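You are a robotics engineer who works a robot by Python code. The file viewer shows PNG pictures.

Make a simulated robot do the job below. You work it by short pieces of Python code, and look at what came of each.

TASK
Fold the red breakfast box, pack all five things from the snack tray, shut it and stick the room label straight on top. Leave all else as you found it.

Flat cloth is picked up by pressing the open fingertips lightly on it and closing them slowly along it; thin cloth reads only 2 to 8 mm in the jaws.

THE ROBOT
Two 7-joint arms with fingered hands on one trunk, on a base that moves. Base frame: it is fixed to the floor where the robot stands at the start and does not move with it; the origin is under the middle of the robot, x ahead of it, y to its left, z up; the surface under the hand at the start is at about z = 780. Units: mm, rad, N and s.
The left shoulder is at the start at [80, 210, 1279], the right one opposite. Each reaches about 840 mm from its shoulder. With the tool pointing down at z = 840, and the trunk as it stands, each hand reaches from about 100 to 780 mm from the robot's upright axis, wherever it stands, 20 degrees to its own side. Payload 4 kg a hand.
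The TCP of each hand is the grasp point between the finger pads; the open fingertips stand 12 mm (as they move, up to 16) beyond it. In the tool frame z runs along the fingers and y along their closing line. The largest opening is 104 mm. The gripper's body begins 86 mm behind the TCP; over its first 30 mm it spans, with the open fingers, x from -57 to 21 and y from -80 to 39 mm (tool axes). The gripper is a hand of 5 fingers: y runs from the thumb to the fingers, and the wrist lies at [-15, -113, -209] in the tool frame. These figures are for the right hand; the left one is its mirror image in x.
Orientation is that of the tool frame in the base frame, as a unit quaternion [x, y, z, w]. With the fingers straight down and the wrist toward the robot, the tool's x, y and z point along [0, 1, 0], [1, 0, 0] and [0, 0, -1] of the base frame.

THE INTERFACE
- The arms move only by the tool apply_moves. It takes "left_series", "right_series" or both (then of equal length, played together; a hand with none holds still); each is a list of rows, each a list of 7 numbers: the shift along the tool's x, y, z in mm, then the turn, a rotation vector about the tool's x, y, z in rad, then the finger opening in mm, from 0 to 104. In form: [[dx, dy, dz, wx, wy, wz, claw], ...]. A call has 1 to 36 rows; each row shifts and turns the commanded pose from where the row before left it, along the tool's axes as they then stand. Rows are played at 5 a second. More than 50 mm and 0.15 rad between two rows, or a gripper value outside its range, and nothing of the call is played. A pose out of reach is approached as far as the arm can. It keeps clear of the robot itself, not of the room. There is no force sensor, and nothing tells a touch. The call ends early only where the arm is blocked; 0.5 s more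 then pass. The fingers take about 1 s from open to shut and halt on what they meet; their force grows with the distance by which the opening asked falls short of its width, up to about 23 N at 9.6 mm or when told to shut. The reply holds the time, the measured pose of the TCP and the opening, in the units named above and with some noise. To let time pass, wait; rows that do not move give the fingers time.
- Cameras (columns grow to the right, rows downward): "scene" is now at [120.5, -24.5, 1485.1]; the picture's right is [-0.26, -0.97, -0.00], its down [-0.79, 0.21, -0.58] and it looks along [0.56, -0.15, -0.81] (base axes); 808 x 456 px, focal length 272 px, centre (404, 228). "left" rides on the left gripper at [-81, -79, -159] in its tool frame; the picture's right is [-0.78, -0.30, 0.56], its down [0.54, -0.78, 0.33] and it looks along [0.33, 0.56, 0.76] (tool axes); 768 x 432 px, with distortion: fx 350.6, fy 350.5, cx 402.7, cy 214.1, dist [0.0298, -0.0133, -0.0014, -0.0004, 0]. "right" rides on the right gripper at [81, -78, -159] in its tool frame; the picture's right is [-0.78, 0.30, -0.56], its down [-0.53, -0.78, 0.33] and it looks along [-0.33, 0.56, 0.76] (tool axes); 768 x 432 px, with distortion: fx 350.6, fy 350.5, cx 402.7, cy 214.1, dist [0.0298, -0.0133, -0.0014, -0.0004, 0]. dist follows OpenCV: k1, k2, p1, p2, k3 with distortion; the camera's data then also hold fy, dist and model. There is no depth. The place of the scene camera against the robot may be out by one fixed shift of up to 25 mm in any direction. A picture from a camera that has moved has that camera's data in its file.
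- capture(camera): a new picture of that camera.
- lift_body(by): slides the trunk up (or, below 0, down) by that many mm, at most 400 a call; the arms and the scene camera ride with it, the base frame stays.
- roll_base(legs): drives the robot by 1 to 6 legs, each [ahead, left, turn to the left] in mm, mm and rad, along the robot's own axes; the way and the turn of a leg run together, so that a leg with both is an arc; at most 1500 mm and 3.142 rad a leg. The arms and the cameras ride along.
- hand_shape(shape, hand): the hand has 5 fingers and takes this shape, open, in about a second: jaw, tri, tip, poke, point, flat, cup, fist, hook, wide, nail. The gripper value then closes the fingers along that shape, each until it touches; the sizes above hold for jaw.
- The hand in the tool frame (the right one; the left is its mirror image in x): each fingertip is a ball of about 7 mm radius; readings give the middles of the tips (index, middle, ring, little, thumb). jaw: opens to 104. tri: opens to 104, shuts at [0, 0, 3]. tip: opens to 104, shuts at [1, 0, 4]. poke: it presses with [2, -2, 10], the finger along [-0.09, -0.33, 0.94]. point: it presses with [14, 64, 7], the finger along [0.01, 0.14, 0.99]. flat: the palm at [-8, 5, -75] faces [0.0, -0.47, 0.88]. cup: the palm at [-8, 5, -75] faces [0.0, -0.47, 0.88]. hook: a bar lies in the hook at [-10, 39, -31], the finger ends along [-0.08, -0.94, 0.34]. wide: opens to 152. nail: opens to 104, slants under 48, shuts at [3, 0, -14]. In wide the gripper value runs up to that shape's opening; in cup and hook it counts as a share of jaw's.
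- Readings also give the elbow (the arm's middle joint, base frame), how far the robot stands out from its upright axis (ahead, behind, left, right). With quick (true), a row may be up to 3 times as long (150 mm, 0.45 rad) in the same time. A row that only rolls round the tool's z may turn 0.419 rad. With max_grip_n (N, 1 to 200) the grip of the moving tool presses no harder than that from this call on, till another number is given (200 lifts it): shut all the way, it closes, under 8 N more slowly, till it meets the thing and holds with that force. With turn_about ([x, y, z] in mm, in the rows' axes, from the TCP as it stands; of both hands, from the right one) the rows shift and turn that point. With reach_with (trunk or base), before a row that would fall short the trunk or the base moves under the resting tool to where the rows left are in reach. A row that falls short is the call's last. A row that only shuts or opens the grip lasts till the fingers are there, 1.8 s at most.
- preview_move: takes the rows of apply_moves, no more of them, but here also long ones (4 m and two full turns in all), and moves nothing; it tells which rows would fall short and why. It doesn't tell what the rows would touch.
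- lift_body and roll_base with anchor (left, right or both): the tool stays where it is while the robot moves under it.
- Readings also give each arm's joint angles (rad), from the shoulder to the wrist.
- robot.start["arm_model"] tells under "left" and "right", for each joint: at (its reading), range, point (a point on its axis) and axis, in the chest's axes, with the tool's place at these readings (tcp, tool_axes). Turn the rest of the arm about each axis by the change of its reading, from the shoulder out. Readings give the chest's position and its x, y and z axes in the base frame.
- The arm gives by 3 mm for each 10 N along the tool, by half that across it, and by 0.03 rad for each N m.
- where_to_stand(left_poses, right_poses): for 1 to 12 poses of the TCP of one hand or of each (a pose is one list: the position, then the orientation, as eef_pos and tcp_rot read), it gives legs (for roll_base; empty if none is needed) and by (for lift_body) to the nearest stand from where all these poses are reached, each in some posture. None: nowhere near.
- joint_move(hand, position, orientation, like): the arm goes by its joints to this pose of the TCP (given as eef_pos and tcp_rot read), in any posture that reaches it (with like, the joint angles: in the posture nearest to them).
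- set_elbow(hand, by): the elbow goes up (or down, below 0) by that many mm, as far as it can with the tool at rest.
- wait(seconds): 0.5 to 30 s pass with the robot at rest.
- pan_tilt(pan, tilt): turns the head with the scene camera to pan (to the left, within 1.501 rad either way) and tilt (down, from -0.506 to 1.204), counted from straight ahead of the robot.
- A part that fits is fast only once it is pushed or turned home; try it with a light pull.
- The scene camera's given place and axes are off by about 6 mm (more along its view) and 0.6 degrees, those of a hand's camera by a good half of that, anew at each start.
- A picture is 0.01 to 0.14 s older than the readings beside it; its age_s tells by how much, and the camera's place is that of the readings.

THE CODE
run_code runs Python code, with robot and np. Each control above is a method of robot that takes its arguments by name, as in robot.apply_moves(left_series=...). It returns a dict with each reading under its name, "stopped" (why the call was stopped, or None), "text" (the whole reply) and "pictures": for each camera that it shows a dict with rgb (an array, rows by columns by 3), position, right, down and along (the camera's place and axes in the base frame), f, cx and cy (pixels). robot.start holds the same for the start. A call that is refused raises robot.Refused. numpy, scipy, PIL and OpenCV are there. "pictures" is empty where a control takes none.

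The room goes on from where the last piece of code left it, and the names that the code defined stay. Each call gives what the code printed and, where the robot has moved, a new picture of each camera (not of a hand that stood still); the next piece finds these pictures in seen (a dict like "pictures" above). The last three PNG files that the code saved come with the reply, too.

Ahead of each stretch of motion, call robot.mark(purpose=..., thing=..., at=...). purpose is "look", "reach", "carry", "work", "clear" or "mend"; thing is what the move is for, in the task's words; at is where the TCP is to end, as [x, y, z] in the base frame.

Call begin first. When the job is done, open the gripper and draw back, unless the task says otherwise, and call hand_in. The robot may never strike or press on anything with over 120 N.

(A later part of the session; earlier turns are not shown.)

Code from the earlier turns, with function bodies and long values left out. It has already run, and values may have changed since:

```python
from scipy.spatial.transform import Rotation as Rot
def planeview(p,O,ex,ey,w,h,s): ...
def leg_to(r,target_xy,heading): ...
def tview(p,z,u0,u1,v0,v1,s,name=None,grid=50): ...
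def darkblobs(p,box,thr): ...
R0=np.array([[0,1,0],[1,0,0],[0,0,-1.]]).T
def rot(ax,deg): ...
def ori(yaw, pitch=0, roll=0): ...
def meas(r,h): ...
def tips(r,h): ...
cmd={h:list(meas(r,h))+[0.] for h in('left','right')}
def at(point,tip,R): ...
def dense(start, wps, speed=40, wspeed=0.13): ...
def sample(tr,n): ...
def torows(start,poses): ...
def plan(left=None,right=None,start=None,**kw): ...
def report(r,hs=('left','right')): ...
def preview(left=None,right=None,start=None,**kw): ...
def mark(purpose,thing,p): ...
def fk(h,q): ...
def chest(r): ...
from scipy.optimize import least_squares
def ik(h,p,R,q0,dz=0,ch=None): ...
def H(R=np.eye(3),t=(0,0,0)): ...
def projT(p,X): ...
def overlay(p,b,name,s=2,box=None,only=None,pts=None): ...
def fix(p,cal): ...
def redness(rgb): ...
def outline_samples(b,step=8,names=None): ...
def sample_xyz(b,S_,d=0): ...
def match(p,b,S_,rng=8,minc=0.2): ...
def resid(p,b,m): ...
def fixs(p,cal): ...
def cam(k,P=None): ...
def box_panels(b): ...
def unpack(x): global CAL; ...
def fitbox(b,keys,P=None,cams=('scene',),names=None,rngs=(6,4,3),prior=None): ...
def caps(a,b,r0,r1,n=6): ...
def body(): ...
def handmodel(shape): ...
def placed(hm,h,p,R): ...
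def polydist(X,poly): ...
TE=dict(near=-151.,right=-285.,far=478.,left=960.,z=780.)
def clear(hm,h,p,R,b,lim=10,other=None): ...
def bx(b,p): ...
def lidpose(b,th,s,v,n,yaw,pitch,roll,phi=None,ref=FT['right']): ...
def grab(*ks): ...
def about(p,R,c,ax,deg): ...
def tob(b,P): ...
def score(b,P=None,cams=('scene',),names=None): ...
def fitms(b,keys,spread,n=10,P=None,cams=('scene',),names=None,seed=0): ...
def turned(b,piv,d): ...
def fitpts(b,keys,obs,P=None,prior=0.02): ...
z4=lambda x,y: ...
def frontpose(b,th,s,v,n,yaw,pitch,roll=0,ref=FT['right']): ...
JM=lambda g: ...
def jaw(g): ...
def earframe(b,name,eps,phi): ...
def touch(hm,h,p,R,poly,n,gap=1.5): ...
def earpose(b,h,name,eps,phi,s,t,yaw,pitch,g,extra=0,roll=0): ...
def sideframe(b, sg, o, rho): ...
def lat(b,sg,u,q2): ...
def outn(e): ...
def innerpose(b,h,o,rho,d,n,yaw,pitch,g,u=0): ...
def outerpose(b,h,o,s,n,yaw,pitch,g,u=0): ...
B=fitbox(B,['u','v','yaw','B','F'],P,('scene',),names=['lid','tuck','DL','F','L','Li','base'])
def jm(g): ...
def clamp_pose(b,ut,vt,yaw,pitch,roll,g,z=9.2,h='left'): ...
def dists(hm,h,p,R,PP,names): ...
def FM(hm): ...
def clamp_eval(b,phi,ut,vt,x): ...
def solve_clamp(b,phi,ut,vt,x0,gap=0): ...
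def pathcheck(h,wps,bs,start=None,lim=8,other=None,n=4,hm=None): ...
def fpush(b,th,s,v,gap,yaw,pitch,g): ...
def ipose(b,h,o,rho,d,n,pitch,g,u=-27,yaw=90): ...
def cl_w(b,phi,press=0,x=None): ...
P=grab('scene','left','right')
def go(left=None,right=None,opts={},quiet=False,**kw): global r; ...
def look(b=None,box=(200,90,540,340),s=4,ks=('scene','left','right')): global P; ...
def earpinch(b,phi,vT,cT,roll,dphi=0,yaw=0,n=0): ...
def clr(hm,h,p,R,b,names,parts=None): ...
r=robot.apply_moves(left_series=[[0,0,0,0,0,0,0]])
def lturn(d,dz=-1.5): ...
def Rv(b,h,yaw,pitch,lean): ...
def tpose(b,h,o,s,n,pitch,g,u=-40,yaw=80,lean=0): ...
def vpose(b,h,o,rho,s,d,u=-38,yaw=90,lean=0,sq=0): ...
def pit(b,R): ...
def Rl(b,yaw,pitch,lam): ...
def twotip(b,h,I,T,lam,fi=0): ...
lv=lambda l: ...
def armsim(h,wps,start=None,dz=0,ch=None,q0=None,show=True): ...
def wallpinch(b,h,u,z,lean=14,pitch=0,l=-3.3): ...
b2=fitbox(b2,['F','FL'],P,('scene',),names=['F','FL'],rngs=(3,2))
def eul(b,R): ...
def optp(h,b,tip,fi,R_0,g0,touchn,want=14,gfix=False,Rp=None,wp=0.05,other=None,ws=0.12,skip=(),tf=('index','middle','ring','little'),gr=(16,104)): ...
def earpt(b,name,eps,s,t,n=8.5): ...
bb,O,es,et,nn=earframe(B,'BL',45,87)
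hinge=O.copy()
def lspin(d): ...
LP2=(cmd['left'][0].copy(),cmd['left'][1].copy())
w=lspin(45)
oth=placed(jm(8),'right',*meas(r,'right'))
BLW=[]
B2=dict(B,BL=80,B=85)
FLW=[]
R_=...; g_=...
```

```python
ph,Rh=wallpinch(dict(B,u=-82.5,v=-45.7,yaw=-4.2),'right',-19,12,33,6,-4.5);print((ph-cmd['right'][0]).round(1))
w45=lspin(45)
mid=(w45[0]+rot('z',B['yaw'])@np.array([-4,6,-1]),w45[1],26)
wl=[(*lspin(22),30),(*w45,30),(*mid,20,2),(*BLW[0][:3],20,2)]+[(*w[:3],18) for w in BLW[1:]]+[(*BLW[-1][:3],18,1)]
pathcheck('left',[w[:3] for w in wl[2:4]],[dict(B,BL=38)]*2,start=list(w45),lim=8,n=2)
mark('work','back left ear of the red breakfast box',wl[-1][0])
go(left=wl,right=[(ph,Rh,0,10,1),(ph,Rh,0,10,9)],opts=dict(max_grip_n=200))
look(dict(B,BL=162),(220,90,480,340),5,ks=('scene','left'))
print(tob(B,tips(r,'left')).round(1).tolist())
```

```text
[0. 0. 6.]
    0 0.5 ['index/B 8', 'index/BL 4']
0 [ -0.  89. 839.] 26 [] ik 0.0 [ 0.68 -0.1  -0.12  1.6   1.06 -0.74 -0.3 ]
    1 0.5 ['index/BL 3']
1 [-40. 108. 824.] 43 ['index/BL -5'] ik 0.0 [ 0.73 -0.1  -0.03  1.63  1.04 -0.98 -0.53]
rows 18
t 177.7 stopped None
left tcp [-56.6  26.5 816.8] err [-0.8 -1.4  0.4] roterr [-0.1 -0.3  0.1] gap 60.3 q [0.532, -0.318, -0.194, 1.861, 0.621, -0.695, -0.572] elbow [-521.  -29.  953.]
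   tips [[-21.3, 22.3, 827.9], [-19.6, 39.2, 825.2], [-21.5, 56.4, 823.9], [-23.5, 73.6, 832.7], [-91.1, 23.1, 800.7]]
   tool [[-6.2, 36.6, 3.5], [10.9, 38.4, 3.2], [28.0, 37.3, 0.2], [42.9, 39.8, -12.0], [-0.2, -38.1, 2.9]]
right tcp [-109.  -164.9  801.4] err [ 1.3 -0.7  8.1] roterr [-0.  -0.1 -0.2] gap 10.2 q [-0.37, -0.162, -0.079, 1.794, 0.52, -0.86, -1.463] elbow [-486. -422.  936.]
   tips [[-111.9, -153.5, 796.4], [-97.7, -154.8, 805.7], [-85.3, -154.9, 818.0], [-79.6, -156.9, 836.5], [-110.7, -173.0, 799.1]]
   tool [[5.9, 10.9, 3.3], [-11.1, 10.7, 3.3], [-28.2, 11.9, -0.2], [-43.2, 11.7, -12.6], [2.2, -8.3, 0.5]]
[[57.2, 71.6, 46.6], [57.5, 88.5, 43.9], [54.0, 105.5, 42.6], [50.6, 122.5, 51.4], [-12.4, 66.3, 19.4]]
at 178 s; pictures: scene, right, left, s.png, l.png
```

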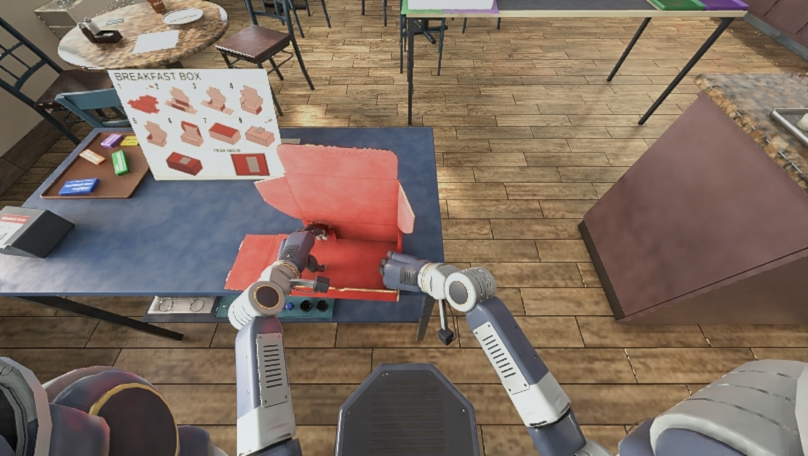

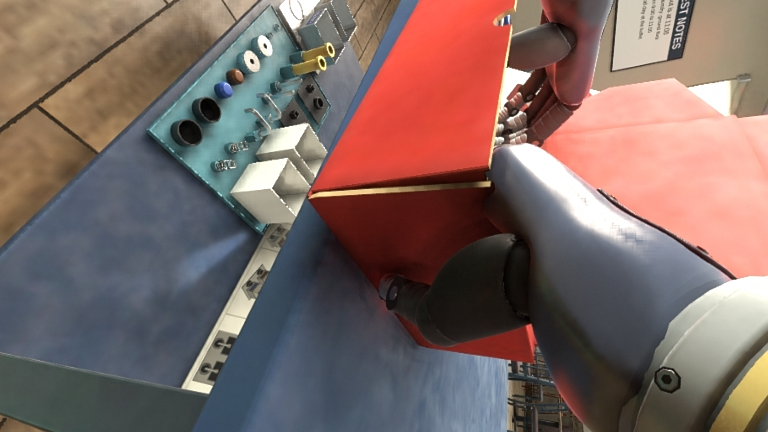

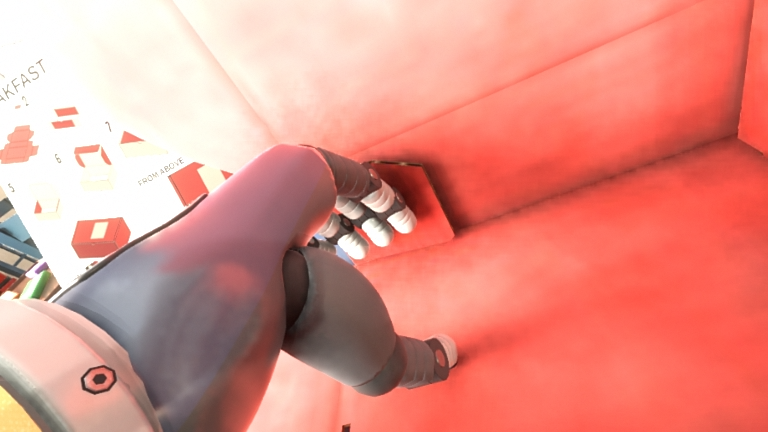

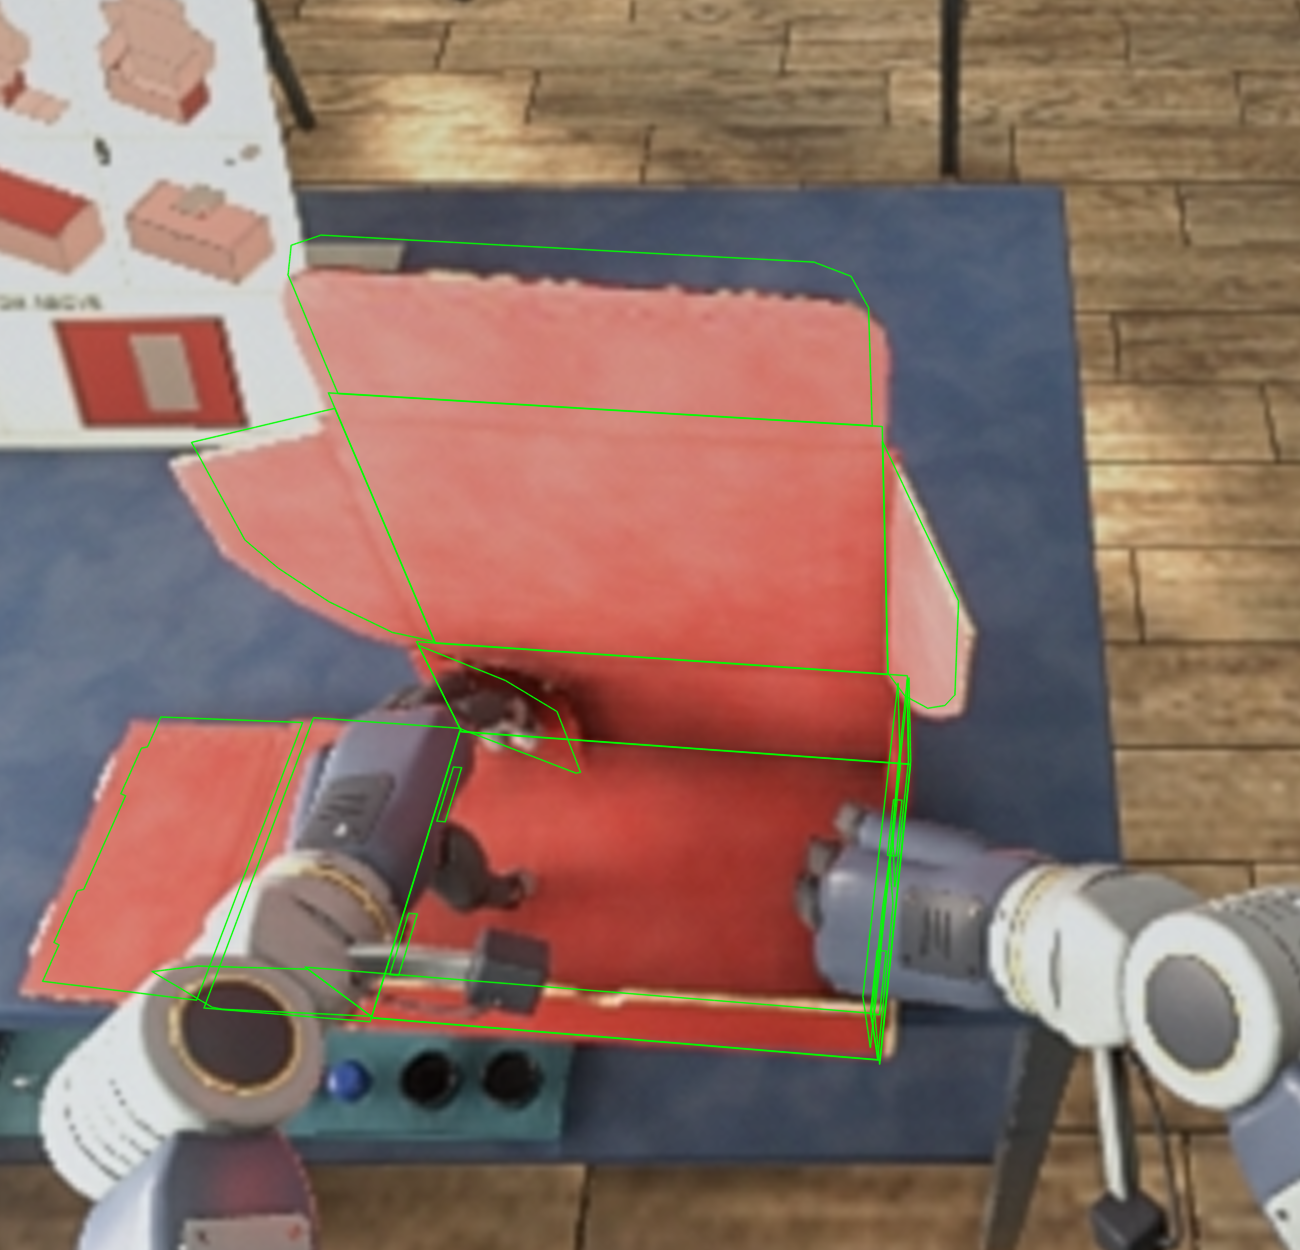

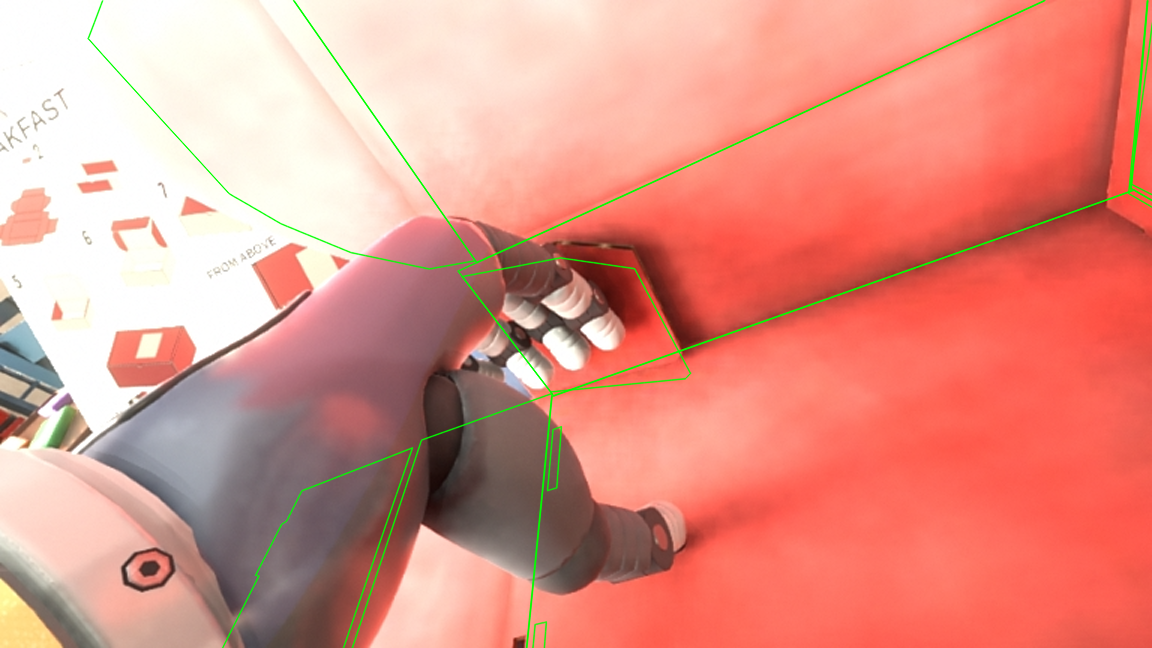

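```python
def fitpose(b,keys,P,cams=('scene',),names=None,rngs=(8,5,3),piv=None):
    # roll/pitch about a given bottom point of the box (box axes)
    b=fitbox(b,keys,P,cams,names,rngs);return b
b2=fitbox(dict(B,BL=168,yaw=-3.8,u=-86,roll=1.5,z=785,B=88),['u','v','z','yaw','roll','B','lid'],P,('scene',),names=['lid','tuck','DL','L','Li','base','F'],rngs=(8,5,3))
b2=fitbox(b2,['u','v','z','yaw','roll','B','lid','BL','F'],P,('scene','left','right'),rngs=(4,3))
overlay(cam('scene',P),b2,'s.png',5,box=(220,90,480,340));overlay(cam('left',P),b2,'l.png',1.5);overlay(cam('right',P),b2,'r.png',1.5)
```

```text
{'u': -90.1, 'v': -46.1, 'z': 789.3, 'yaw': -3.2, 'roll': 2.2, 'B': 92.4, 'lid': -5.3} [(266, np.float64(0.51))]
{'u': -89.4, 'v': -45.9, 'z': 789.3, 'yaw': -3.4, 'roll': 1.8, 'B': 93.0, 'lid': -6.2, 'BL': 162.8, 'F': 81.5} [(409, np.float64(0.72)), (24, np.float64(2.68)), (208, np.float64(1.23))]
at 178 s; pictures: s.png, l.png, r.png
```

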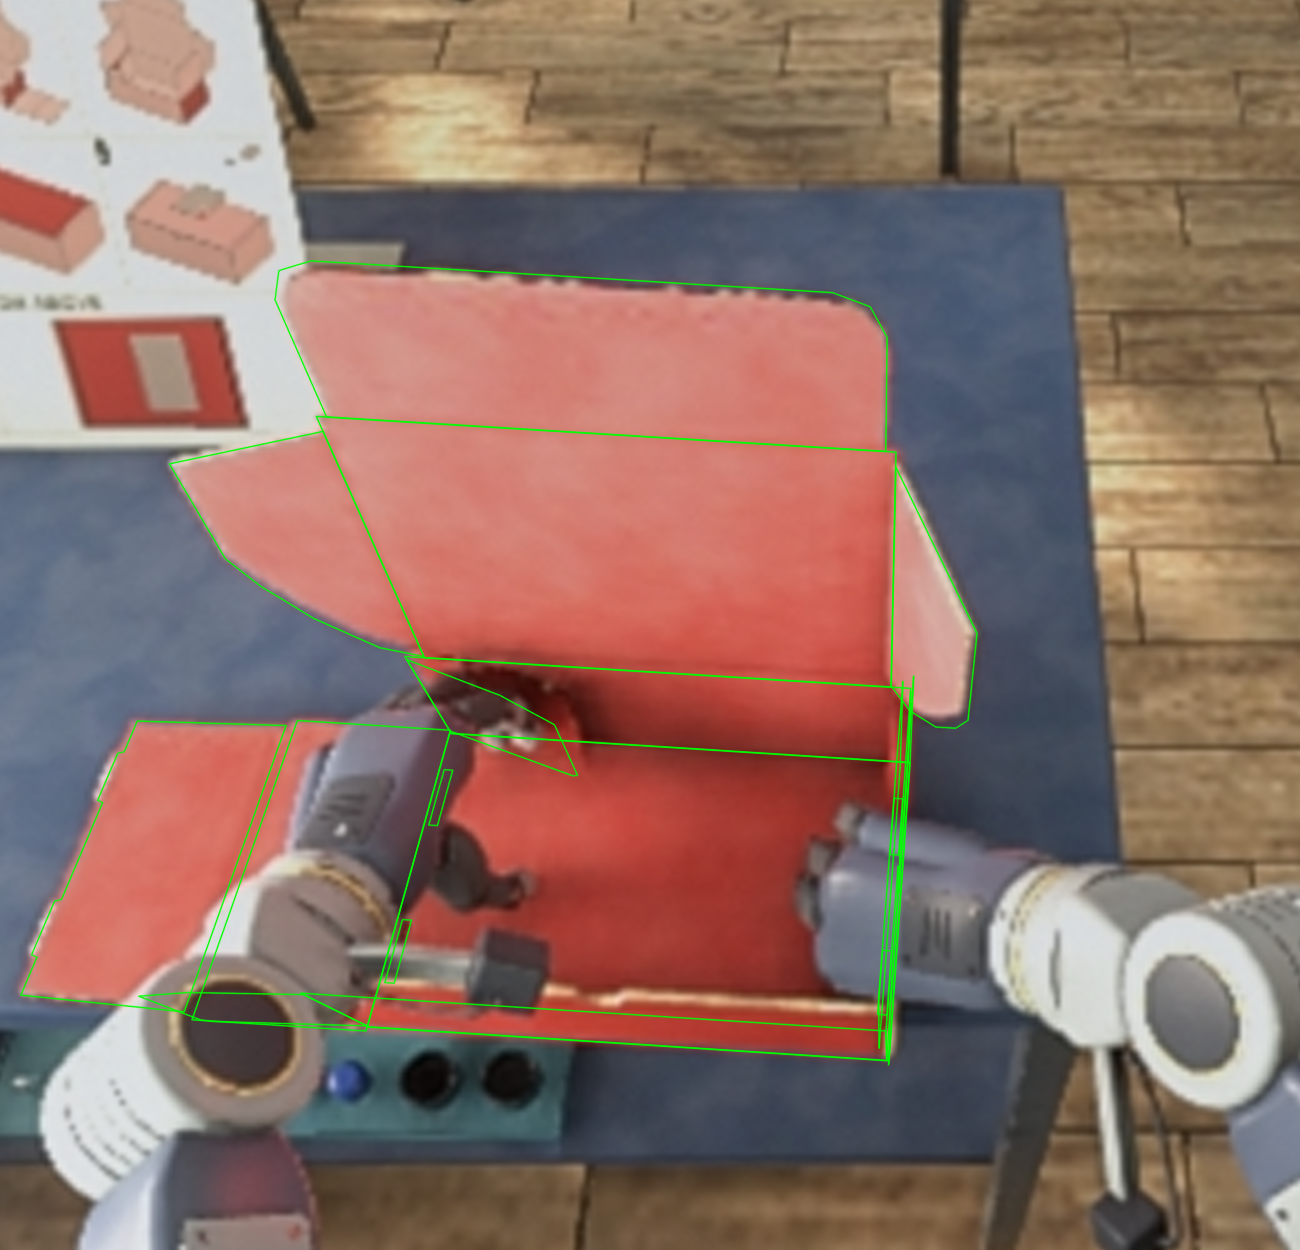

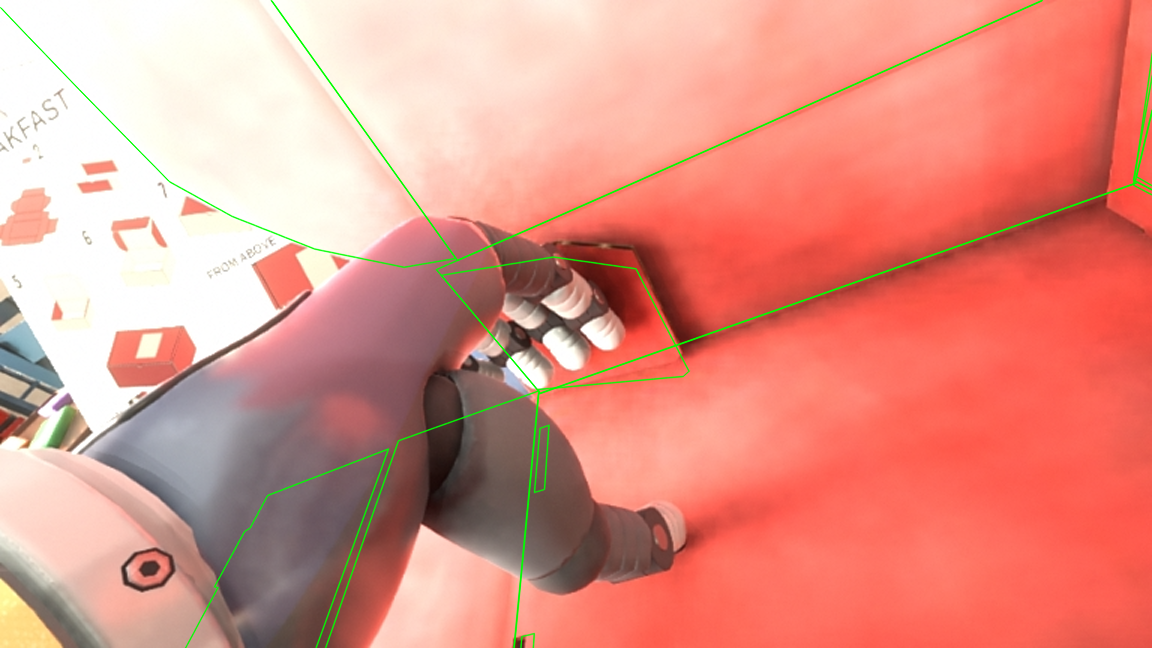

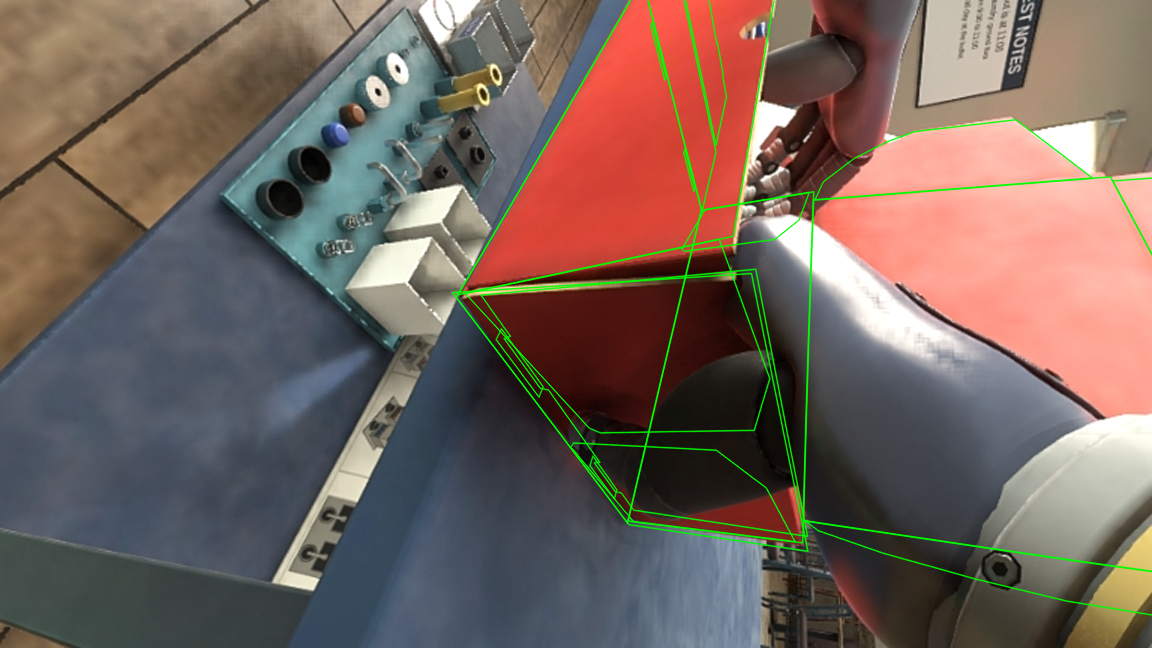

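```python
b3=fitbox(dict(b2,B=87,lid=-3,F=87,pitch=-3,roll=1,z=786,BL=168),['u','v','z','yaw','roll','pitch'],P,('scene','left','right'),rngs=(6,4,3))
b3=fitbox(b3,['u','v','z','yaw','roll','pitch','B','lid','F'],P,('scene','left','right'),rngs=(3,2))
overlay(cam('scene',P),b3,'s.png',5,box=(220,90,480,340));overlay(cam('left',P),b3,'l.png',1.5);overlay(cam('right',P),b3,'r.png',1.5)
print(box_panels(b3)['base'].round(1),box_panels(b3)['Li'][[1,10]].round(1))
```

```text
{'u': -88.3, 'v': -45.1, 'z': 790.0, 'yaw': -2.9, 'roll': 1.9, 'pitch': -2.0} [(374, np.float64(0.92)), (20, np.float64(2.32)), (201, np.float64(1.12))]
{'u': -89.7, 'v': -45.6, 'z': 790.2, 'yaw': -3.1, 'roll': 1.9, 'pitch': -0.4, 'B': 90.8, 'lid': -4.7, 'F': 81.5} [(352, np.float64(0.57)), (11, np.float64(1.19)), (205, np.float64(0.71))]
[[-177.7 -165.8  785.5]
 [ -15.2 -174.6  786.6]
 [  -1.7   74.6  794.9]
 [-164.2   83.4  793.8]] [[   2.8  242.9  800.5]
 [-150.6  251.2  799.4]]
at 178 s; pictures: s.png, l.png, r.png
```

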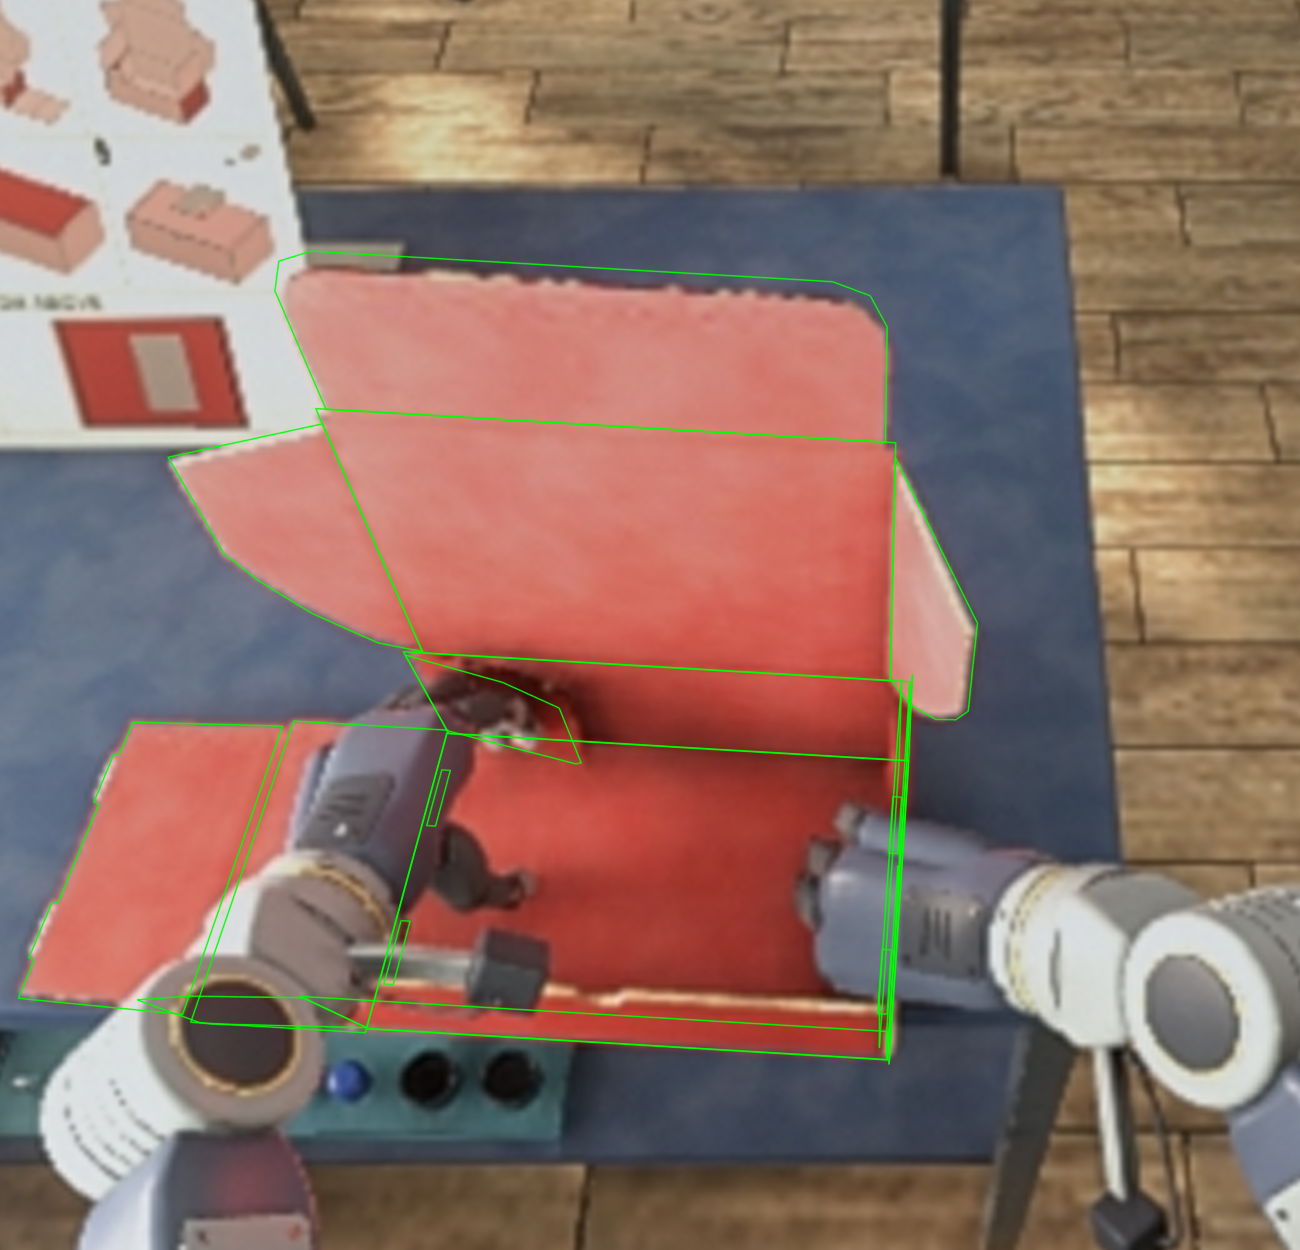

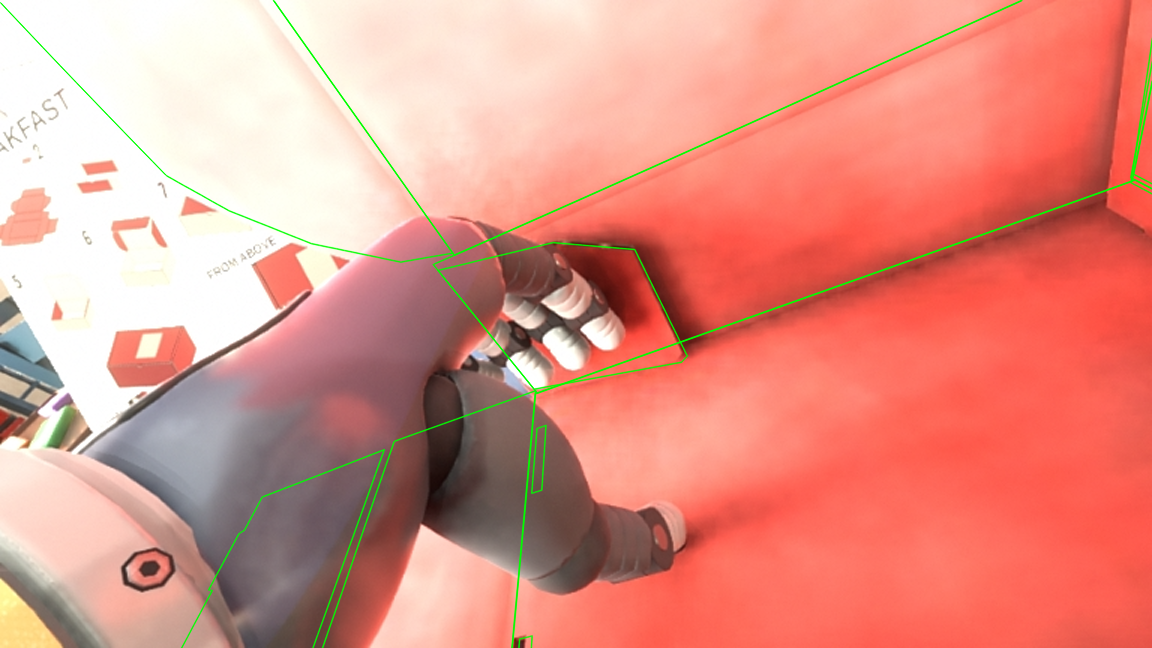

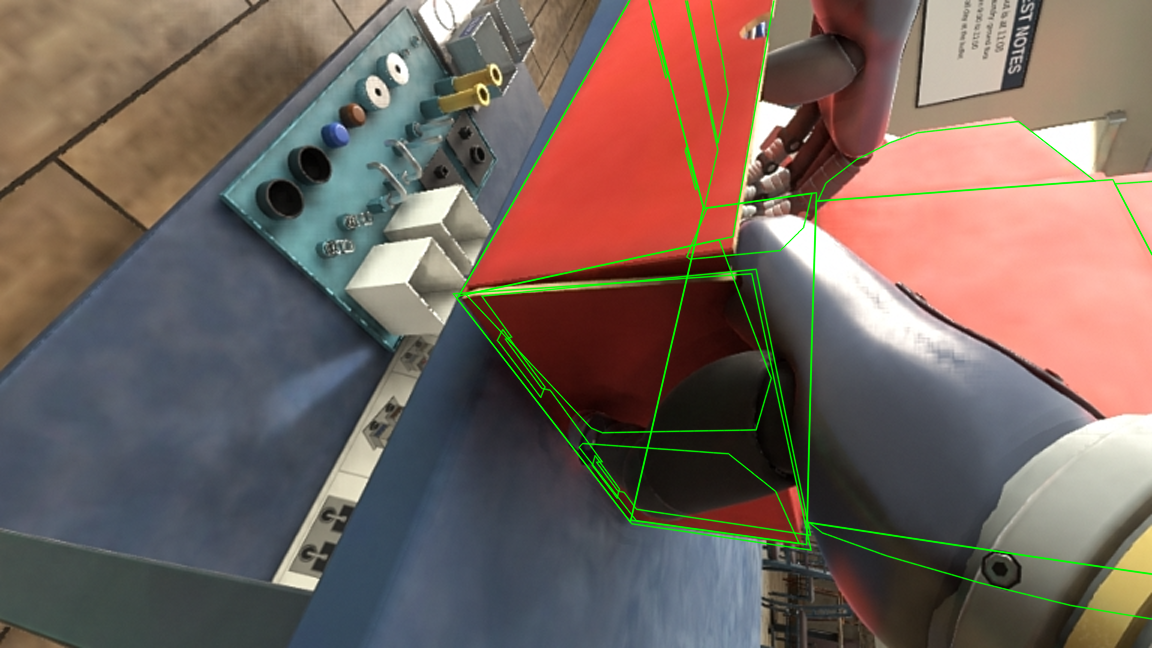

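```python
B.update(u=-86.5,v=-45.5,yaw=-3.6,F=87,B=87,lid=-3,BL=80,FL=-2,DL=0,roll=0,pitch=0,z=781.3)
R_,g_=ori(B['yaw']-8,30,-8),52;FLW=[]
for eps,s,t,n in((-2,50,56,22),(-2,50,56,8.5),(25,50,56,8.5),(50,49,56,8.5),(75,48,56,8.5),(100,47,56,8.5),(125,46,56,8.5),(147,46,56,8.5),(167,46,56,8.5)):
    tip,bb=earpt(B,'FL',eps,s,t,n)
    if eps>=75: g_=max(g_,72)
    p,R_,g_=optp('left',bb,tip,0,R_,g_,('FL',),Rp=ori(B['yaw']-15,12,-10),wp=0.05,other=oth,want=12)
    FLW.append((p,R_,g_,bb))
def ipt(b,q,R,g,h='left',fi=0): return at(bx(b,q),(jaw(g)*[1 if h=='right' else -1,1,1])[fi],R),R,g
Ra=ori(B['yaw']+10,22,-14)
tr=[(BLW[3][0]+[0,0,4],BLW[3][1],42),(BLW[2][0]+[0,0,4],BLW[2][1],42),ipt(B,(16,165,56),Ra,42),ipt(B,(-22,216,56),ori(B['yaw']+2,27,-9),46),ipt(B,(-88,220,54),ori(B['yaw']+2,32,-7),52)]
ws=tr+[w[:3] for w in FLW]
pathcheck('left',ws,[dict(B,BL=120),dict(B,BL=95),B,B,B]+[w[3] for w in FLW],lim=8,n=3,other=oth)
```

```text
0 0.33 ['middle/BL -9']
    0 0.67 ['index/BL -6']
0 [-70.  62. 825.] 42 ['index/BL -1'] ik 0.0 [ 0.61 -0.21 -0.02  1.8   0.92 -1.01 -0.78]
    1 0.33 ['index/BL -9']
    1 0.67 ['index/BL -7']
1 [-72.  85. 826.] 42 ['index/BL 1'] ik 0.0 [ 0.65 -0.18  0.02  1.77  0.97 -1.07 -0.74]
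    2 0.33 ['index/BL -1']
2 [-88. 119. 829.] 42 ['thenar/FL 4'] ik 0.0 [ 0.68 -0.3   0.01  1.88  0.85 -0.87 -0.76]
    3 0.33 ['thenar/FL -10']
    3 0.67 ['thumb/FL -9']
3 [-123.  177.  826.] 46 ['thumb/FL 6'] ik 0.0 [ 0.78 -0.22  0.23  1.77  1.13 -1.15 -1.2 ]
4 [-190.  185.  820.] 52 [] ik 0.0 [ 0.88 -0.33  0.38  1.75  1.34 -1.31 -1.47]
    5 0.33 ['index/FL 1']
    5 0.67 ['index/FL 5']
5 [-212.  151.  817.] 52 ['middle/FL 7'] ik 0.0 [ 0.83 -0.31  0.44  1.78  1.26 -1.52 -1.47]
    6 0.33 ['middle/FL 5']
    6 0.67 ['middle/FL 2']
6 [-205.  145.  813.] 66 ['middle/FL -0'] ik 0.0 [ 0.91 -0.44  0.33  1.81  1.35 -1.3  -1.5 ]
7 [-180.  144.  816.] 66 ['index/FL 0'] ik 0.0 [ 0.86 -0.38  0.27  1.83  1.24 -1.27 -1.39]
8 [-159.  132.  818.] 66 ['index/FL 0'] ik 0.0 [ 0.82 -0.35  0.21  1.85  1.15 -1.24 -1.3 ]
9 [-149.  113.  817.] 72 ['index/FL 0'] ik 0.0 [ 0.79 -0.35  0.15  1.88  1.08 -1.2  -1.24]
10 [-146.   90.  818.] 72 ['index/FL 1'] ik 0.0 [ 0.76 -0.39  0.09  1.91  1.03 -1.17 -1.19]
11 [-153.   68.  817.] 72 ['index/FL 0'] ik 0.0 [ 0.75 -0.44  0.05  1.96  0.99 -1.15 -1.17]
    12 0.67 ['index/FL 7']
12 [-167.   52.  818.] 72 ['index/FL 0'] ik 0.0 [ 0.74 -0.5   0.05  2.    0.98 -1.15 -1.18]
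    13 0.67 ['index/FL 7']
13 [-182.   43.  820.] 66 ['index/FL 1'] ik 0.0 [ 0.73 -0.52  0.04  2.06  0.9  -1.2  -1.11]
at 178 s; pictures: none, as the robot has not moved
```

```python
tr=[(BLW[3][0]+[0,0,4],BLW[3][1],42),(BLW[2][0]+[0,0,4],BLW[2][1],42),ipt(B,(28,178,58),ori(B['yaw']+6,21,-14),42),ipt(B,(2,222,58),ori(B['yaw']+2,25,-9),42),ipt(B,(-60,228,56),ori(B['yaw']+2,30,-7),48),ipt(B,(-104,218,53),ori(B['yaw']+2,32,-7),52)]
ws=tr+[w[:3] for w in FLW]
pathcheck('left',ws[2:7],[B]*5,start=list(ws[1]),lim=8,n=3,other=oth)
c=bx(B,(-55,-126,-1.3));Q=rot('z',B['yaw'])@rot('x',-2.8)@rot('y',1.5)@rot('z',-B['yaw'])
pr_=c+Q@(cmd['right'][0]-c);Rr_=Q@cmd['right'][1]
wl=[(*w,26) for w in tr[:2]]+[(*w,40) for w in tr[2:]]+[(*FLW[0][:3],30),(*FLW[1][:3],12)]+[(*w[:3],16) for w in FLW[2:]]+[(*FLW[-1][:3],16,1)]
mark('work','front left ear of the red breakfast box',wl[-1][0])
go(left=wl,right=[(pr_,Rr_,0,10,1),(pr_,Rr_,0,10,6)])
look(dict(B,FL=165),(220,90,480,340),5,ks=('scene','left'))
print(tob(B,tips(r,'left')).round(1).tolist())
```

```text
0 0.33 ['index/BL 4']
0 [-75. 133. 831.] 42 [] ik 0.0 [ 0.68 -0.18  0.05  1.82  0.86 -1.   -0.79]
    1 0.67 ['thenar/FL 4']
1 [-97. 181. 830.] 42 [] ik 0.0 [ 0.76 -0.14  0.17  1.75  1.03 -1.14 -1.09]
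2 [-161.  191.  824.] 48 [] ik 0.0 [ 0.86 -0.26  0.31  1.76  1.25 -1.25 -1.37]
3 [-206.  184.  819.] 52 [] ik 0.0 [ 0.92 -0.34  0.41  1.76  1.36 -1.36 -1.5 ]
4 [-212.  151.  817.] 52 ['middle/FL 7'] ik 0.0 [ 0.85 -0.31  0.43  1.78  1.25 -1.53 -1.47]
rows 22
t 184.0 stopped None
left tcp [-182.2   43.5  819.2] err [-0.   0.2 -1.3] roterr [-0.1 -0.2  0.2] gap 65.8 q [0.353, -0.559, 0.255, 2.054, 0.974, -1.042, -0.997] elbow [-585.  -41.  984.]
   tips [[-143.8, 29.8, 826.3], [-141.2, 45.7, 823.1], [-137.9, 63.8, 824.5], [-133.4, 79.5, 835.3], [-220.3, 50.1, 806.0]]
   tool [[-5.6, 40.7, 4.5], [10.7, 39.5, 4.7], [28.6, 39.8, 0.2], [42.9, 44.0, -12.5], [-0.1, -40.8, 2.9]]
right tcp [-107.5 -162.8  801.9] err [2.4 0.9 9.9] roterr [ 0.2 -0.4 -0.2] gap 10.7 q [-0.377, -0.127, -0.094, 1.792, 0.449, -0.918, -1.396] elbow [-472. -415.  935.]
   tips [[-110.5, -151.6, 796.5], [-96.1, -152.5, 805.4], [-83.6, -153.1, 817.3], [-77.2, -154.3, 835.3], [-108.7, -169.6, 799.9]]
   tool [[5.9, 10.9, 3.3], [-11.1, 10.7, 3.3], [-28.0, 10.9, -0.2], [-43.0, 10.6, -12.1], [1.8, -6.9, 0.9]]
[[-61.9, 71.6, 45.0], [-60.3, 87.5, 41.8], [-58.1, 105.8, 43.2], [-54.7, 121.8, 54.0], [-139.6, 87.0, 24.7]]
at 184 s; pictures: scene, left, s.png, l.png
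```

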